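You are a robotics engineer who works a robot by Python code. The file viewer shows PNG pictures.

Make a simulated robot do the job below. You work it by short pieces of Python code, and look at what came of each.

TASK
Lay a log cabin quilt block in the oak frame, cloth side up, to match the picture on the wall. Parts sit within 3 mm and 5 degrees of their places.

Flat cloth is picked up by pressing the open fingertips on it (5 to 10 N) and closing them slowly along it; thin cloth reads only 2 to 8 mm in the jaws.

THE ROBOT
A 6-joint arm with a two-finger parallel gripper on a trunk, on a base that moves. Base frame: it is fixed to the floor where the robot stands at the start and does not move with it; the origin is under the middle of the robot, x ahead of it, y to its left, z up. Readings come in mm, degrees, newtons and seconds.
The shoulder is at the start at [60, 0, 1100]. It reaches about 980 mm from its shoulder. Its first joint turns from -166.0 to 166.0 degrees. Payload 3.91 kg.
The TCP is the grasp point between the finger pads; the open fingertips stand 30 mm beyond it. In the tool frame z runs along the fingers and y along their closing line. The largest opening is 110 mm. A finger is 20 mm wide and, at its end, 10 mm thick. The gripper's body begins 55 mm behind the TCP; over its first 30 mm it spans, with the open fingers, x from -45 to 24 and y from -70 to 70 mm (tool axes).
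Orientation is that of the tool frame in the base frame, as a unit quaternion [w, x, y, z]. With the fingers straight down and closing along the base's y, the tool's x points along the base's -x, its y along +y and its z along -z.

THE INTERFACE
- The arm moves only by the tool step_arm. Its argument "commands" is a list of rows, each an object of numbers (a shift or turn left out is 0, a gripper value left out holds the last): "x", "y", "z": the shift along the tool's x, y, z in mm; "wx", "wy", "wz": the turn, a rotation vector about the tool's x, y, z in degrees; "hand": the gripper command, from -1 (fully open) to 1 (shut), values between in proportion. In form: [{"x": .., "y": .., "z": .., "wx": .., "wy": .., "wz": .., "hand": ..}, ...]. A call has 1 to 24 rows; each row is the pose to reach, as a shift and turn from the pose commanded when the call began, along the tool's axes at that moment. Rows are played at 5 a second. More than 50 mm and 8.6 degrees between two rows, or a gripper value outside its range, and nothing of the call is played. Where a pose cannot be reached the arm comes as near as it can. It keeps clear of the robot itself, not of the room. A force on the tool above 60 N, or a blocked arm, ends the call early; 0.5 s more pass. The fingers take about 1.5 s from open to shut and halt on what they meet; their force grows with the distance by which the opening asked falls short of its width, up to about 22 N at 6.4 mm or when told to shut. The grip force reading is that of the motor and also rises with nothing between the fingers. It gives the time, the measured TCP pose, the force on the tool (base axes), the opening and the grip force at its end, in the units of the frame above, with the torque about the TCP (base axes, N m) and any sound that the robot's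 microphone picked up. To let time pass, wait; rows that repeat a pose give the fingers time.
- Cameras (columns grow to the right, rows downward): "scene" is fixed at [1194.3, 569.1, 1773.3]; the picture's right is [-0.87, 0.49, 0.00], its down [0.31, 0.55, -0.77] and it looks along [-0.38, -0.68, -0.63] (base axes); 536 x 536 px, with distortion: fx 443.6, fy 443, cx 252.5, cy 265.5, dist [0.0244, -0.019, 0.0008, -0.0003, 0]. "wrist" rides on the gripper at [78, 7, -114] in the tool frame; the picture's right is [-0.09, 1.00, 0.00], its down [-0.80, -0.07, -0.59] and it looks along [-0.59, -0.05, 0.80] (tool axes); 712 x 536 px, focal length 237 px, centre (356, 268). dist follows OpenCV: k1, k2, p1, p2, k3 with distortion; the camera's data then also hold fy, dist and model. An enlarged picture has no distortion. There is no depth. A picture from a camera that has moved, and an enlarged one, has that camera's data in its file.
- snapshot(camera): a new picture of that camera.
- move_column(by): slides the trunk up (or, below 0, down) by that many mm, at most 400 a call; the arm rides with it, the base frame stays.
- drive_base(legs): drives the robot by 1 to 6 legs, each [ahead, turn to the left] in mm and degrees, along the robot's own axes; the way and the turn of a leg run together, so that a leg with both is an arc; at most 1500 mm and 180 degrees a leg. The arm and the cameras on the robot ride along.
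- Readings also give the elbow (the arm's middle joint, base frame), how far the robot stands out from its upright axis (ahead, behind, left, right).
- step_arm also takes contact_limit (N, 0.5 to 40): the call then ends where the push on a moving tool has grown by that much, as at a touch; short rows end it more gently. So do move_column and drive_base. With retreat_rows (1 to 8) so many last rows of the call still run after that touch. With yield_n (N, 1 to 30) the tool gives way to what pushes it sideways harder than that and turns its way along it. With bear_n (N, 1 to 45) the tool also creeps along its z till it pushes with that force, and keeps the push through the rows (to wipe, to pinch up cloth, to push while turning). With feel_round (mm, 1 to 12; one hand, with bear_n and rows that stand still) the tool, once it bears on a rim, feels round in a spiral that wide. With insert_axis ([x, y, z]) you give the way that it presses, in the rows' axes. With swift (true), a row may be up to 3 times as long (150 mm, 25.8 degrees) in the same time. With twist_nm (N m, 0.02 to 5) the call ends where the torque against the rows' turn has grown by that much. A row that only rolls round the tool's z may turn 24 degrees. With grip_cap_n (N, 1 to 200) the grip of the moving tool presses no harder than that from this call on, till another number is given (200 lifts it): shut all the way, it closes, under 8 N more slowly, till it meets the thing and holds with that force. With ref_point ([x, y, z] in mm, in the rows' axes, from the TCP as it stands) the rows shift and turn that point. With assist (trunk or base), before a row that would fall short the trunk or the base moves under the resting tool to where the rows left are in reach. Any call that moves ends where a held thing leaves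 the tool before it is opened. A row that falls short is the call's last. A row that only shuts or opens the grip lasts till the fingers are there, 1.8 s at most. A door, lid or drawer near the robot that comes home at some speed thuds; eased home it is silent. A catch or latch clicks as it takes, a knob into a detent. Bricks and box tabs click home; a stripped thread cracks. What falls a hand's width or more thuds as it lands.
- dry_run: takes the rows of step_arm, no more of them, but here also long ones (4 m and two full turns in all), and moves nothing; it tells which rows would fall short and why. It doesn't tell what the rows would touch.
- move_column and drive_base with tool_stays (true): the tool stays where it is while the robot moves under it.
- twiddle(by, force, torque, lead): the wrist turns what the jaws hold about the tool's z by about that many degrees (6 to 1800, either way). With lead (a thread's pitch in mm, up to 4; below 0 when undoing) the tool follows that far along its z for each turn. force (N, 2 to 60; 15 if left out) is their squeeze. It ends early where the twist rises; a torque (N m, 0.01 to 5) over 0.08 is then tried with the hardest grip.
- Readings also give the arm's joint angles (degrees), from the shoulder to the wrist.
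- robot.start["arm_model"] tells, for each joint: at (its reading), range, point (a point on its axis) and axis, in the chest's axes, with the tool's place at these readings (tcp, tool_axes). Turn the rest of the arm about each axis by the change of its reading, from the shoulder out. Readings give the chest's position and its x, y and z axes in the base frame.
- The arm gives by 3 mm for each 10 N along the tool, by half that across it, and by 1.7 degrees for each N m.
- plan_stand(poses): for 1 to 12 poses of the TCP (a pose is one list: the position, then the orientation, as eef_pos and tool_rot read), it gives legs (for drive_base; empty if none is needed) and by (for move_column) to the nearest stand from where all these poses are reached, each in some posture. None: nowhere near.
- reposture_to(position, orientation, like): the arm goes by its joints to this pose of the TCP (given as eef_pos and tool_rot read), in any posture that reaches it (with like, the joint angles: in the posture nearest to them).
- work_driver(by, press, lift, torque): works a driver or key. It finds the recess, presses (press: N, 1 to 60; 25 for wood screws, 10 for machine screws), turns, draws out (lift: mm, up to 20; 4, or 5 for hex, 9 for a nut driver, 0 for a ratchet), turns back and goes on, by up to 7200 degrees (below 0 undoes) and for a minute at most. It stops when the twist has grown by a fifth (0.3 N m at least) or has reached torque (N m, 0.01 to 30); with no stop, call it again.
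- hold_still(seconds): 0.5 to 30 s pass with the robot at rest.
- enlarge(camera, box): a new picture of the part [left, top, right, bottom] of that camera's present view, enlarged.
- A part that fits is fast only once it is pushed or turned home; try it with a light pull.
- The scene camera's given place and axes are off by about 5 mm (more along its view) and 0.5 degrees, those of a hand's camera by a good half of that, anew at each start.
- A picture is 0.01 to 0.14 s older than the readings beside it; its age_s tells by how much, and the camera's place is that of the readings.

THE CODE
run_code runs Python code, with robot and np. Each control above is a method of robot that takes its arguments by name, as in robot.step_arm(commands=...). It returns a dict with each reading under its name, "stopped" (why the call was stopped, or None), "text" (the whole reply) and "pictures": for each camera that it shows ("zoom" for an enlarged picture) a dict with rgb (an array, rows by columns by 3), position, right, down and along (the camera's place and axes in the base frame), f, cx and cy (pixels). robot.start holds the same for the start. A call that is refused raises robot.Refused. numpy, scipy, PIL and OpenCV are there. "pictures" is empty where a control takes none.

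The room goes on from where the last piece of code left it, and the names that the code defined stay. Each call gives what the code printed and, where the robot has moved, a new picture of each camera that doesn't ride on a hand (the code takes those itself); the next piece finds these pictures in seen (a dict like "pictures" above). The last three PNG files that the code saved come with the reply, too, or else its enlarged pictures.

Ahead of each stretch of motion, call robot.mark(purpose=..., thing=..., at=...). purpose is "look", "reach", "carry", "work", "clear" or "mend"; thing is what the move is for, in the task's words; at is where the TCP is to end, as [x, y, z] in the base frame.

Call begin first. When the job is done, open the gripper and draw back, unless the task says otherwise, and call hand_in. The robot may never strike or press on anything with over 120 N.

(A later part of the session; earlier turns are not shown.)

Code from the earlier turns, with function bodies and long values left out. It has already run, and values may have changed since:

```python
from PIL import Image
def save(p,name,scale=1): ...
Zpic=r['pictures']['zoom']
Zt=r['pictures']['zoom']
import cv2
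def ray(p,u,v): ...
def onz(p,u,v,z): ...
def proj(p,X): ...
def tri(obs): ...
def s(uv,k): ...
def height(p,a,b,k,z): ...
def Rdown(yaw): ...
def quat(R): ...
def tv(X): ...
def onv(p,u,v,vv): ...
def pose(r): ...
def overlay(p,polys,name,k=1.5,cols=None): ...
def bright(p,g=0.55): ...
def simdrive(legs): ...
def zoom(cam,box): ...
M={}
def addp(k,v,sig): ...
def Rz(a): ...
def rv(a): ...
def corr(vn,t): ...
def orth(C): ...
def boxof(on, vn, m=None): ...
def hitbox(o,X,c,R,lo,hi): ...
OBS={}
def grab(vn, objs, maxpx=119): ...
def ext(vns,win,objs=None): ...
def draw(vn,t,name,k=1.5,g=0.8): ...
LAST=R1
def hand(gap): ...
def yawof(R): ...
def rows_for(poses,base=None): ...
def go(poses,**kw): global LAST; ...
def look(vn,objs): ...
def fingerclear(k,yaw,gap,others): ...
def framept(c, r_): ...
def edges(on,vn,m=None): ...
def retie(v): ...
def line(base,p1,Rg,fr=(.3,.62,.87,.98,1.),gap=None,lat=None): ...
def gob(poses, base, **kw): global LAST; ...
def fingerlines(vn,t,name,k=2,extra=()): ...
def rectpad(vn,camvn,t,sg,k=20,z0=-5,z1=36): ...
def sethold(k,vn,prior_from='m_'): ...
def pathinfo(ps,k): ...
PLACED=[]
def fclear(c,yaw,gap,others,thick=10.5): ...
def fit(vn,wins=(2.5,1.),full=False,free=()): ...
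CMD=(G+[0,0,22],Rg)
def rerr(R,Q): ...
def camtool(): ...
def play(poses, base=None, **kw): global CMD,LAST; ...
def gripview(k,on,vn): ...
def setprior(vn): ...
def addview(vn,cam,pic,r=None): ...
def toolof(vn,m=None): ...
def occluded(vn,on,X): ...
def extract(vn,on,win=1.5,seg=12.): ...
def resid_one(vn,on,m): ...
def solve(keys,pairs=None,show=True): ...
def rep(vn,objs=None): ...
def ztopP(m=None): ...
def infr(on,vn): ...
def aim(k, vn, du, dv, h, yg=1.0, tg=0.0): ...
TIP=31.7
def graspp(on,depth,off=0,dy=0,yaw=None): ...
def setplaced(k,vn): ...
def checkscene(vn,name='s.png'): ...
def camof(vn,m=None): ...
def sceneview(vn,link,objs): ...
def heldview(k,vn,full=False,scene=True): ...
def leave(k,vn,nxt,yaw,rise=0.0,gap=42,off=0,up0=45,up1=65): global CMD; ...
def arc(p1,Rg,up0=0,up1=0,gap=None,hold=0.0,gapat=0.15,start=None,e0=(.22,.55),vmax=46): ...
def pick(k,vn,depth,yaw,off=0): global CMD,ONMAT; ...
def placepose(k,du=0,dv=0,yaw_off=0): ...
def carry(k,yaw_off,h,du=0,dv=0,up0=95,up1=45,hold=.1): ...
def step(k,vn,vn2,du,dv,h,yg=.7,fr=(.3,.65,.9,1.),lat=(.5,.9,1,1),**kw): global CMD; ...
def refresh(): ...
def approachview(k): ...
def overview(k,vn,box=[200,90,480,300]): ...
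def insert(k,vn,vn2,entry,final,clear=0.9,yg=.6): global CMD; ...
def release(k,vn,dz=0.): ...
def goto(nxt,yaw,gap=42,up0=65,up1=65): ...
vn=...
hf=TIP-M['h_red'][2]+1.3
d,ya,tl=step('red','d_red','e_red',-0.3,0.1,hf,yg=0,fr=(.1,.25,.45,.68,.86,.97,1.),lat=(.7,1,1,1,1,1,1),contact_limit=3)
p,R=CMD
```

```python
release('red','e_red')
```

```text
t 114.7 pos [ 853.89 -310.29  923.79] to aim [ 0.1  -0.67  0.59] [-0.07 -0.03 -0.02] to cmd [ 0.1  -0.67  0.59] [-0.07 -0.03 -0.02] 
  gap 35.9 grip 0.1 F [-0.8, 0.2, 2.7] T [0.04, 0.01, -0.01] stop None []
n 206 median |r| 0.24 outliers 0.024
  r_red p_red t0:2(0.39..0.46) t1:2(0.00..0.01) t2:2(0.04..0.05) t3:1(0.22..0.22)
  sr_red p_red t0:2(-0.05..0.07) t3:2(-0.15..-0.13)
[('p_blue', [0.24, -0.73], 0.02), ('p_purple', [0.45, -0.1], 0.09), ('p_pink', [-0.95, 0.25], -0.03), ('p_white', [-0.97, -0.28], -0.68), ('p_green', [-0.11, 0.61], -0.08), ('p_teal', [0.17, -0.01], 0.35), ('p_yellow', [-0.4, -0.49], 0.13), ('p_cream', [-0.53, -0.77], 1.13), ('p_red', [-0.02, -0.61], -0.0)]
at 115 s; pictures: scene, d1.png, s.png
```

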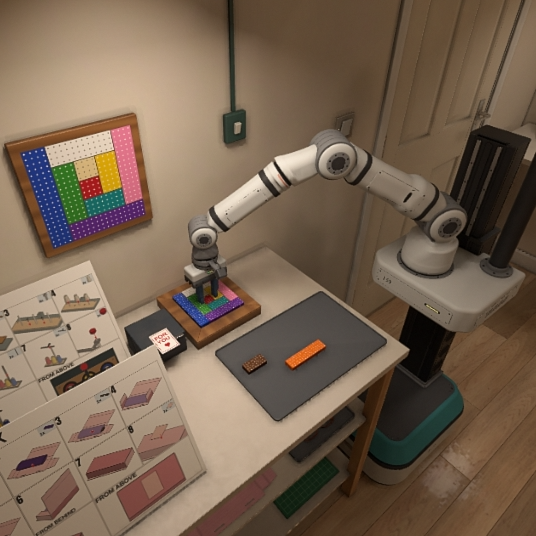

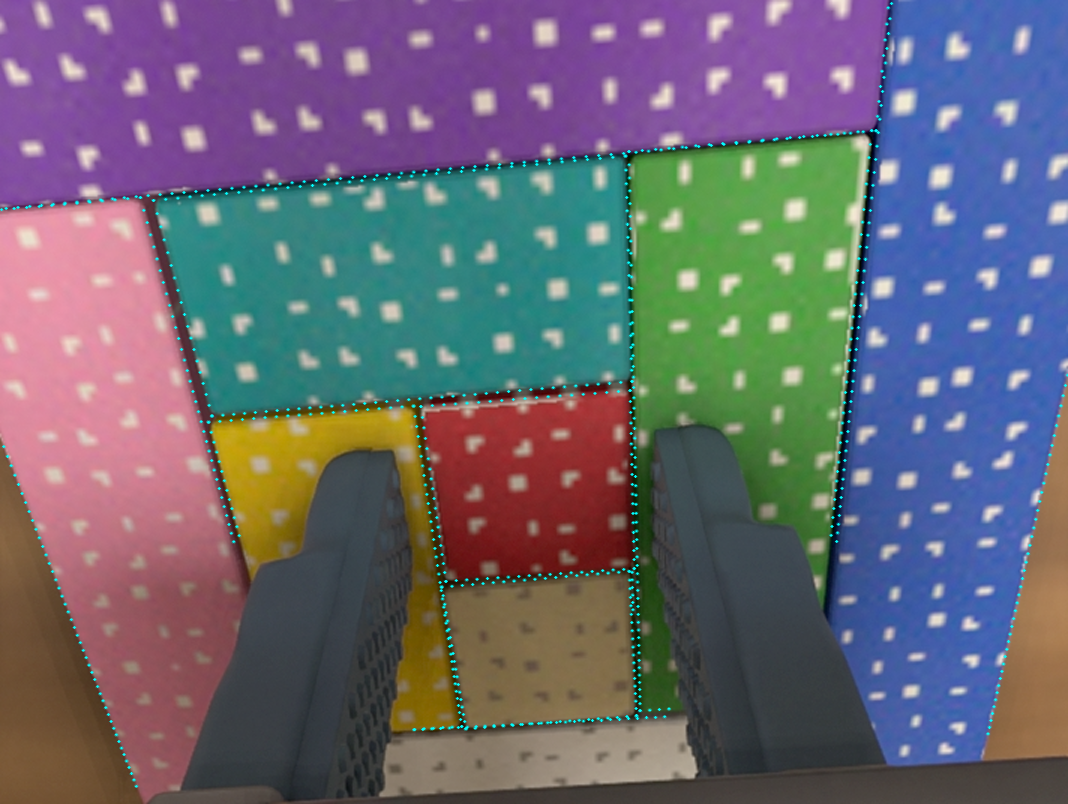

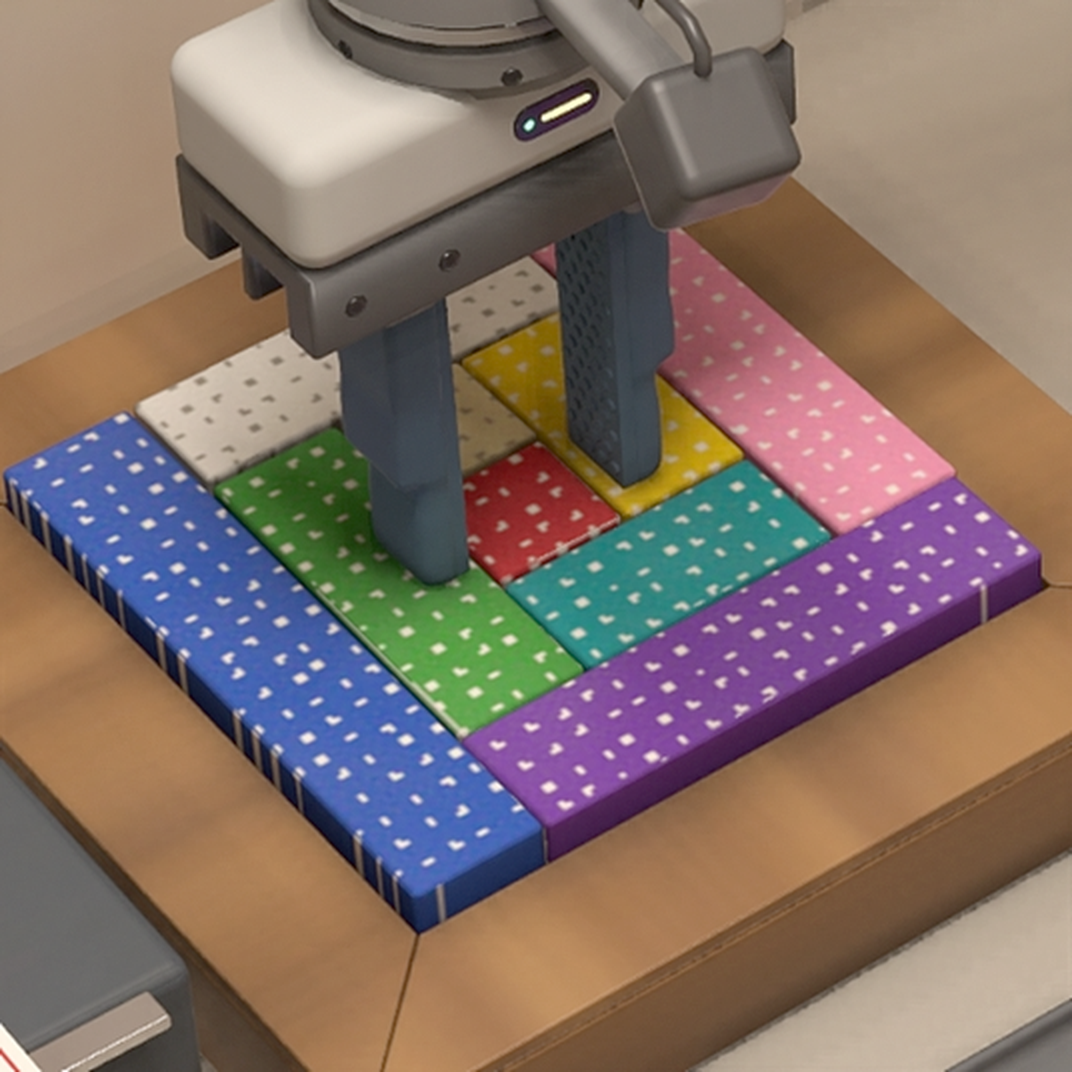

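```python
END=np.array([735.,-235,1060])
robot.mark(purpose='clear',thing='finished quilt block',at=END.tolist())
play(arc(END,CMD[1],up0=70,up1=-10,gap=110,hold=.15,gapat=.15,start=CMD))
refresh(); vn='fin'; look(vn,['fr']+PLACED); ext([vn],3.); solve(['v_'+vn],[q for q in OBS if q[0]==vn],show=False)
sceneview('sfin',vn,['fr']+PLACED)
for win in (1.2,.7):
    ext([vn,'sfin'],win); solve(['v_fin','v_sfin']+PLACED,[q for q in OBS if q[0] in (vn,'sfin')],show=win<1)
for on in PLACED: print(on,infr(on,vn)[0][:2],infr(on,vn)[1])
rep('sfin',['fr']); print(LAST['text'])
t=zoom('scene',[168,260,252,344]); save(bright(t,.8),'s.png',2)
# the block from above beside the wall picture
q=corr('sfin',t); g=np.linspace(-88,88,528); A,B=np.meshgrid(-g,g); X=framept(2,2)+np.stack([A,B,0*A],-1).reshape(-1,3)@Rz(M['fr'][2]).T+[0,0,ztopP()]
uv=proj(q,X).reshape(528,528,2).astype(np.float32); top_=cv2.remap(t['rgb'],uv[...,0],uv[...,1],cv2.INTER_CUBIC)
Hm=cv2.getPerspectiveTransform(np.float32([[68,159],[433,67],[485,366],[179,481]]),np.float32([[39,39],[489,39],[489,489],[39,489]]))
Image.fromarray(np.hstack([cv2.warpPerspective(Zpic['rgb'],Hm,(528,528)),top_])).save('cmp.png')
tt=zoom('scene',[130,220,430,520]); Image.fromarray(np.hstack([Zt['rgb'],tt['rgb']])).save('ba.png')
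```

```text
t 116.7 pos [ 735.94 -234.61 1059.71] to aim [ 0.94  0.39 -0.29] [ 0.06 -0.06  0.04] to cmd [ 0.94  0.39 -0.29] [ 0.06 -0.06  0.04] 
  gap 110.2 grip 0.1 F [-0.1, 0.1, -0.4] T [0.0, 0.03, 0.01] stop None []
n 282 median |r| 0.28 outliers 0.007
p_blue [ 0.2  -0.36] -0.07
p_purple [0.54 0.04] 0.07
p_pink [-0.84  0.26] -0.02
p_white [-0.71 -0.7 ] -0.09
p_green [-0.3   0.83] -0.51
p_teal [0.16 0.17] 0.39
p_yellow [-0.5  -0.49] -0.08
p_cream [-0.57 -0.32] 1.1
p_red [ 0.   -0.35] -0.1
  sfin fr i0:12(-0.12..-0.01) i3:12(-0.13..0.09) o1:13(0.00..0.08) o2:14(0.05..0.13)
time_s: 116.7
eef_pos: [735.0, -235.5, 1060.3]
tool_rot: [0.001, 0.641, 0.767, 0.0]
contact_force: [-0.1, 0.1, -0.4]
torque: [0.0, 0.03, 0.01]
finger_gap: 110.2
grip_force: 0.1
joint angles: [24.2, 24.9, 0.0, 100.2, 0.0, 54.8, 65.3]
elbow: [422.9, -154.2, 1445.7]
joints allow a turn about the tool's z of: [100.0, -230.0]
trunk travel left (down, up): [-525.0, 85.0]
robot x, y, heading: [167.5, -110.5, 9.8]
stands out: [611.0, 260.0, 263.0, 269.0]
chest position: [165.1, -112.1, 1099.4]
chest axes: [[0.9859, 0.1676, -0.0001], [-0.1676, 0.9859, -0.0001], [0.0001, 0.0001, 1.0]]
at 117 s; pictures: scene, s.png, cmp.png, ba.png
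```

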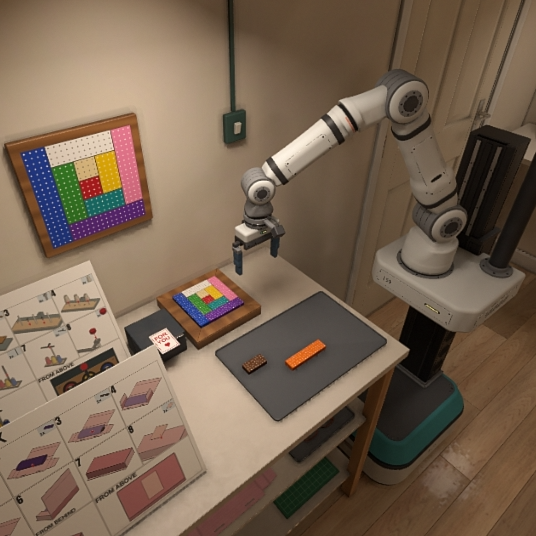

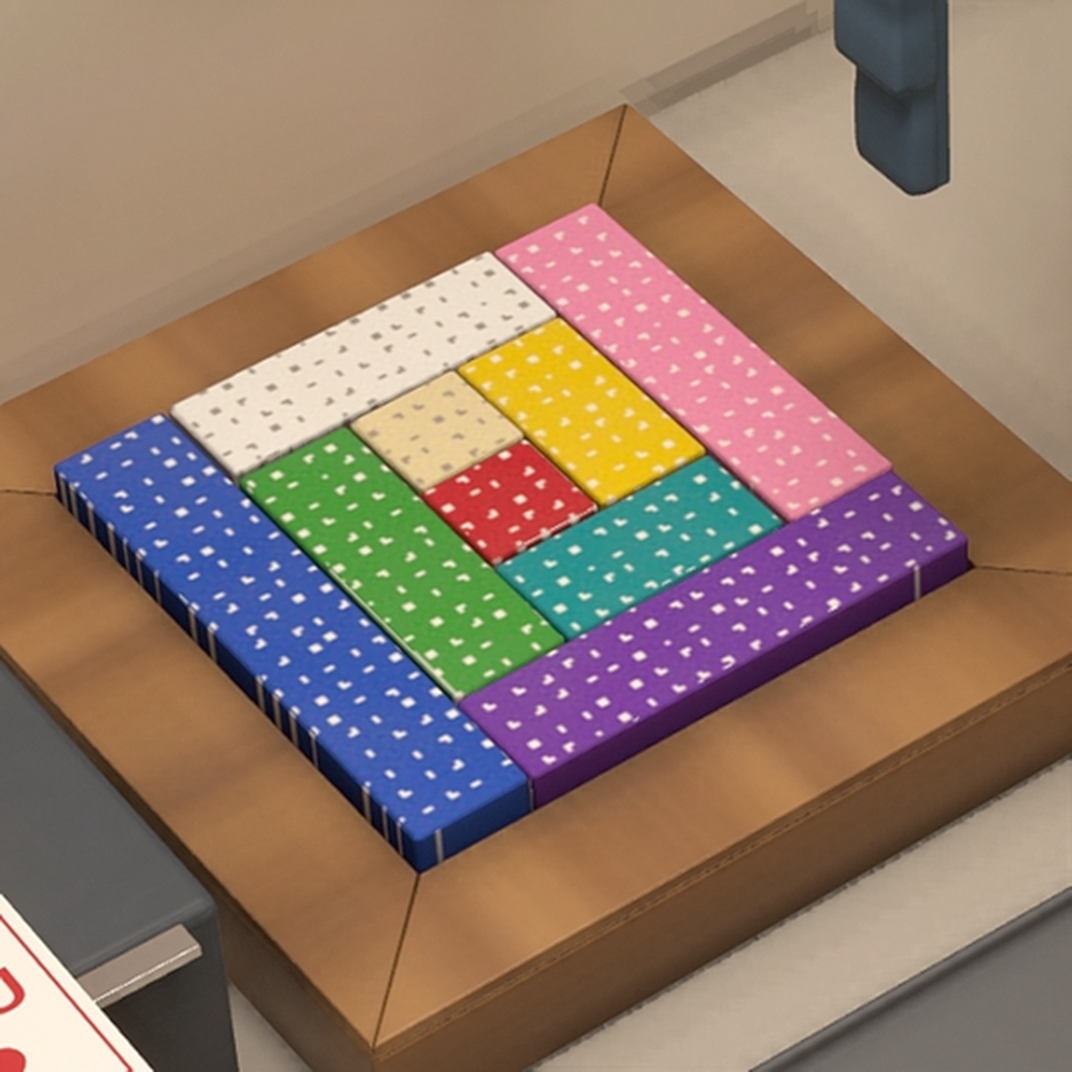

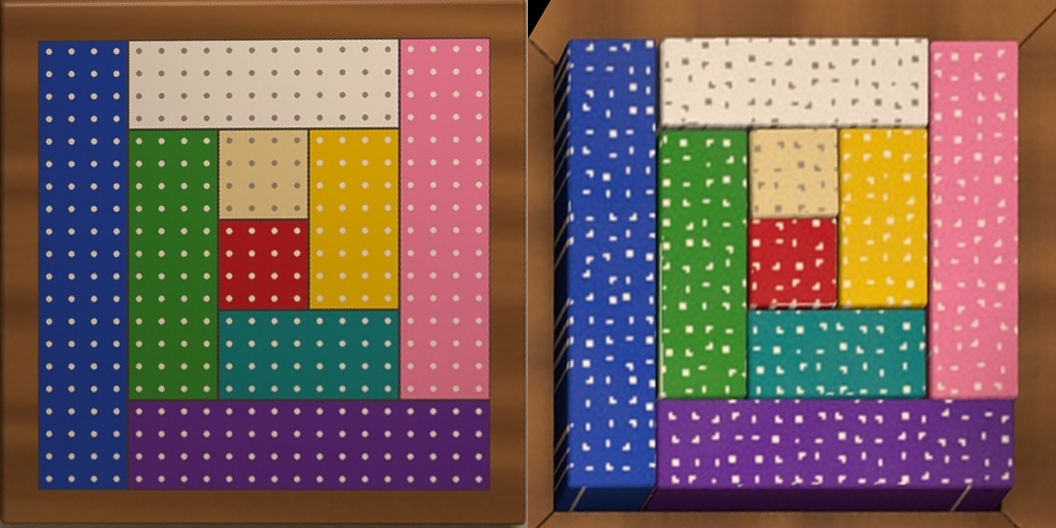

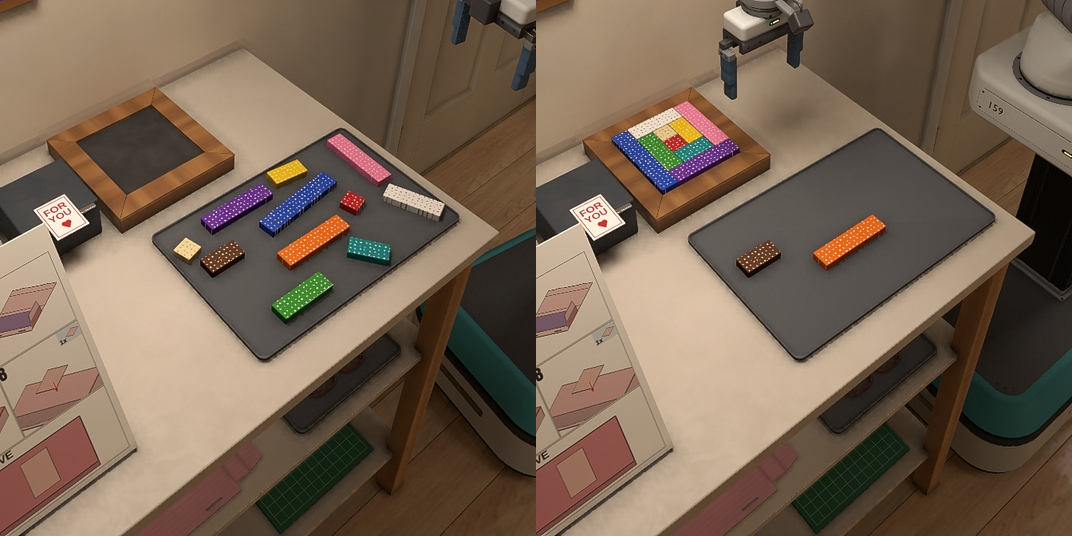

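Request:
hand_in()

```text
Handed in.
```

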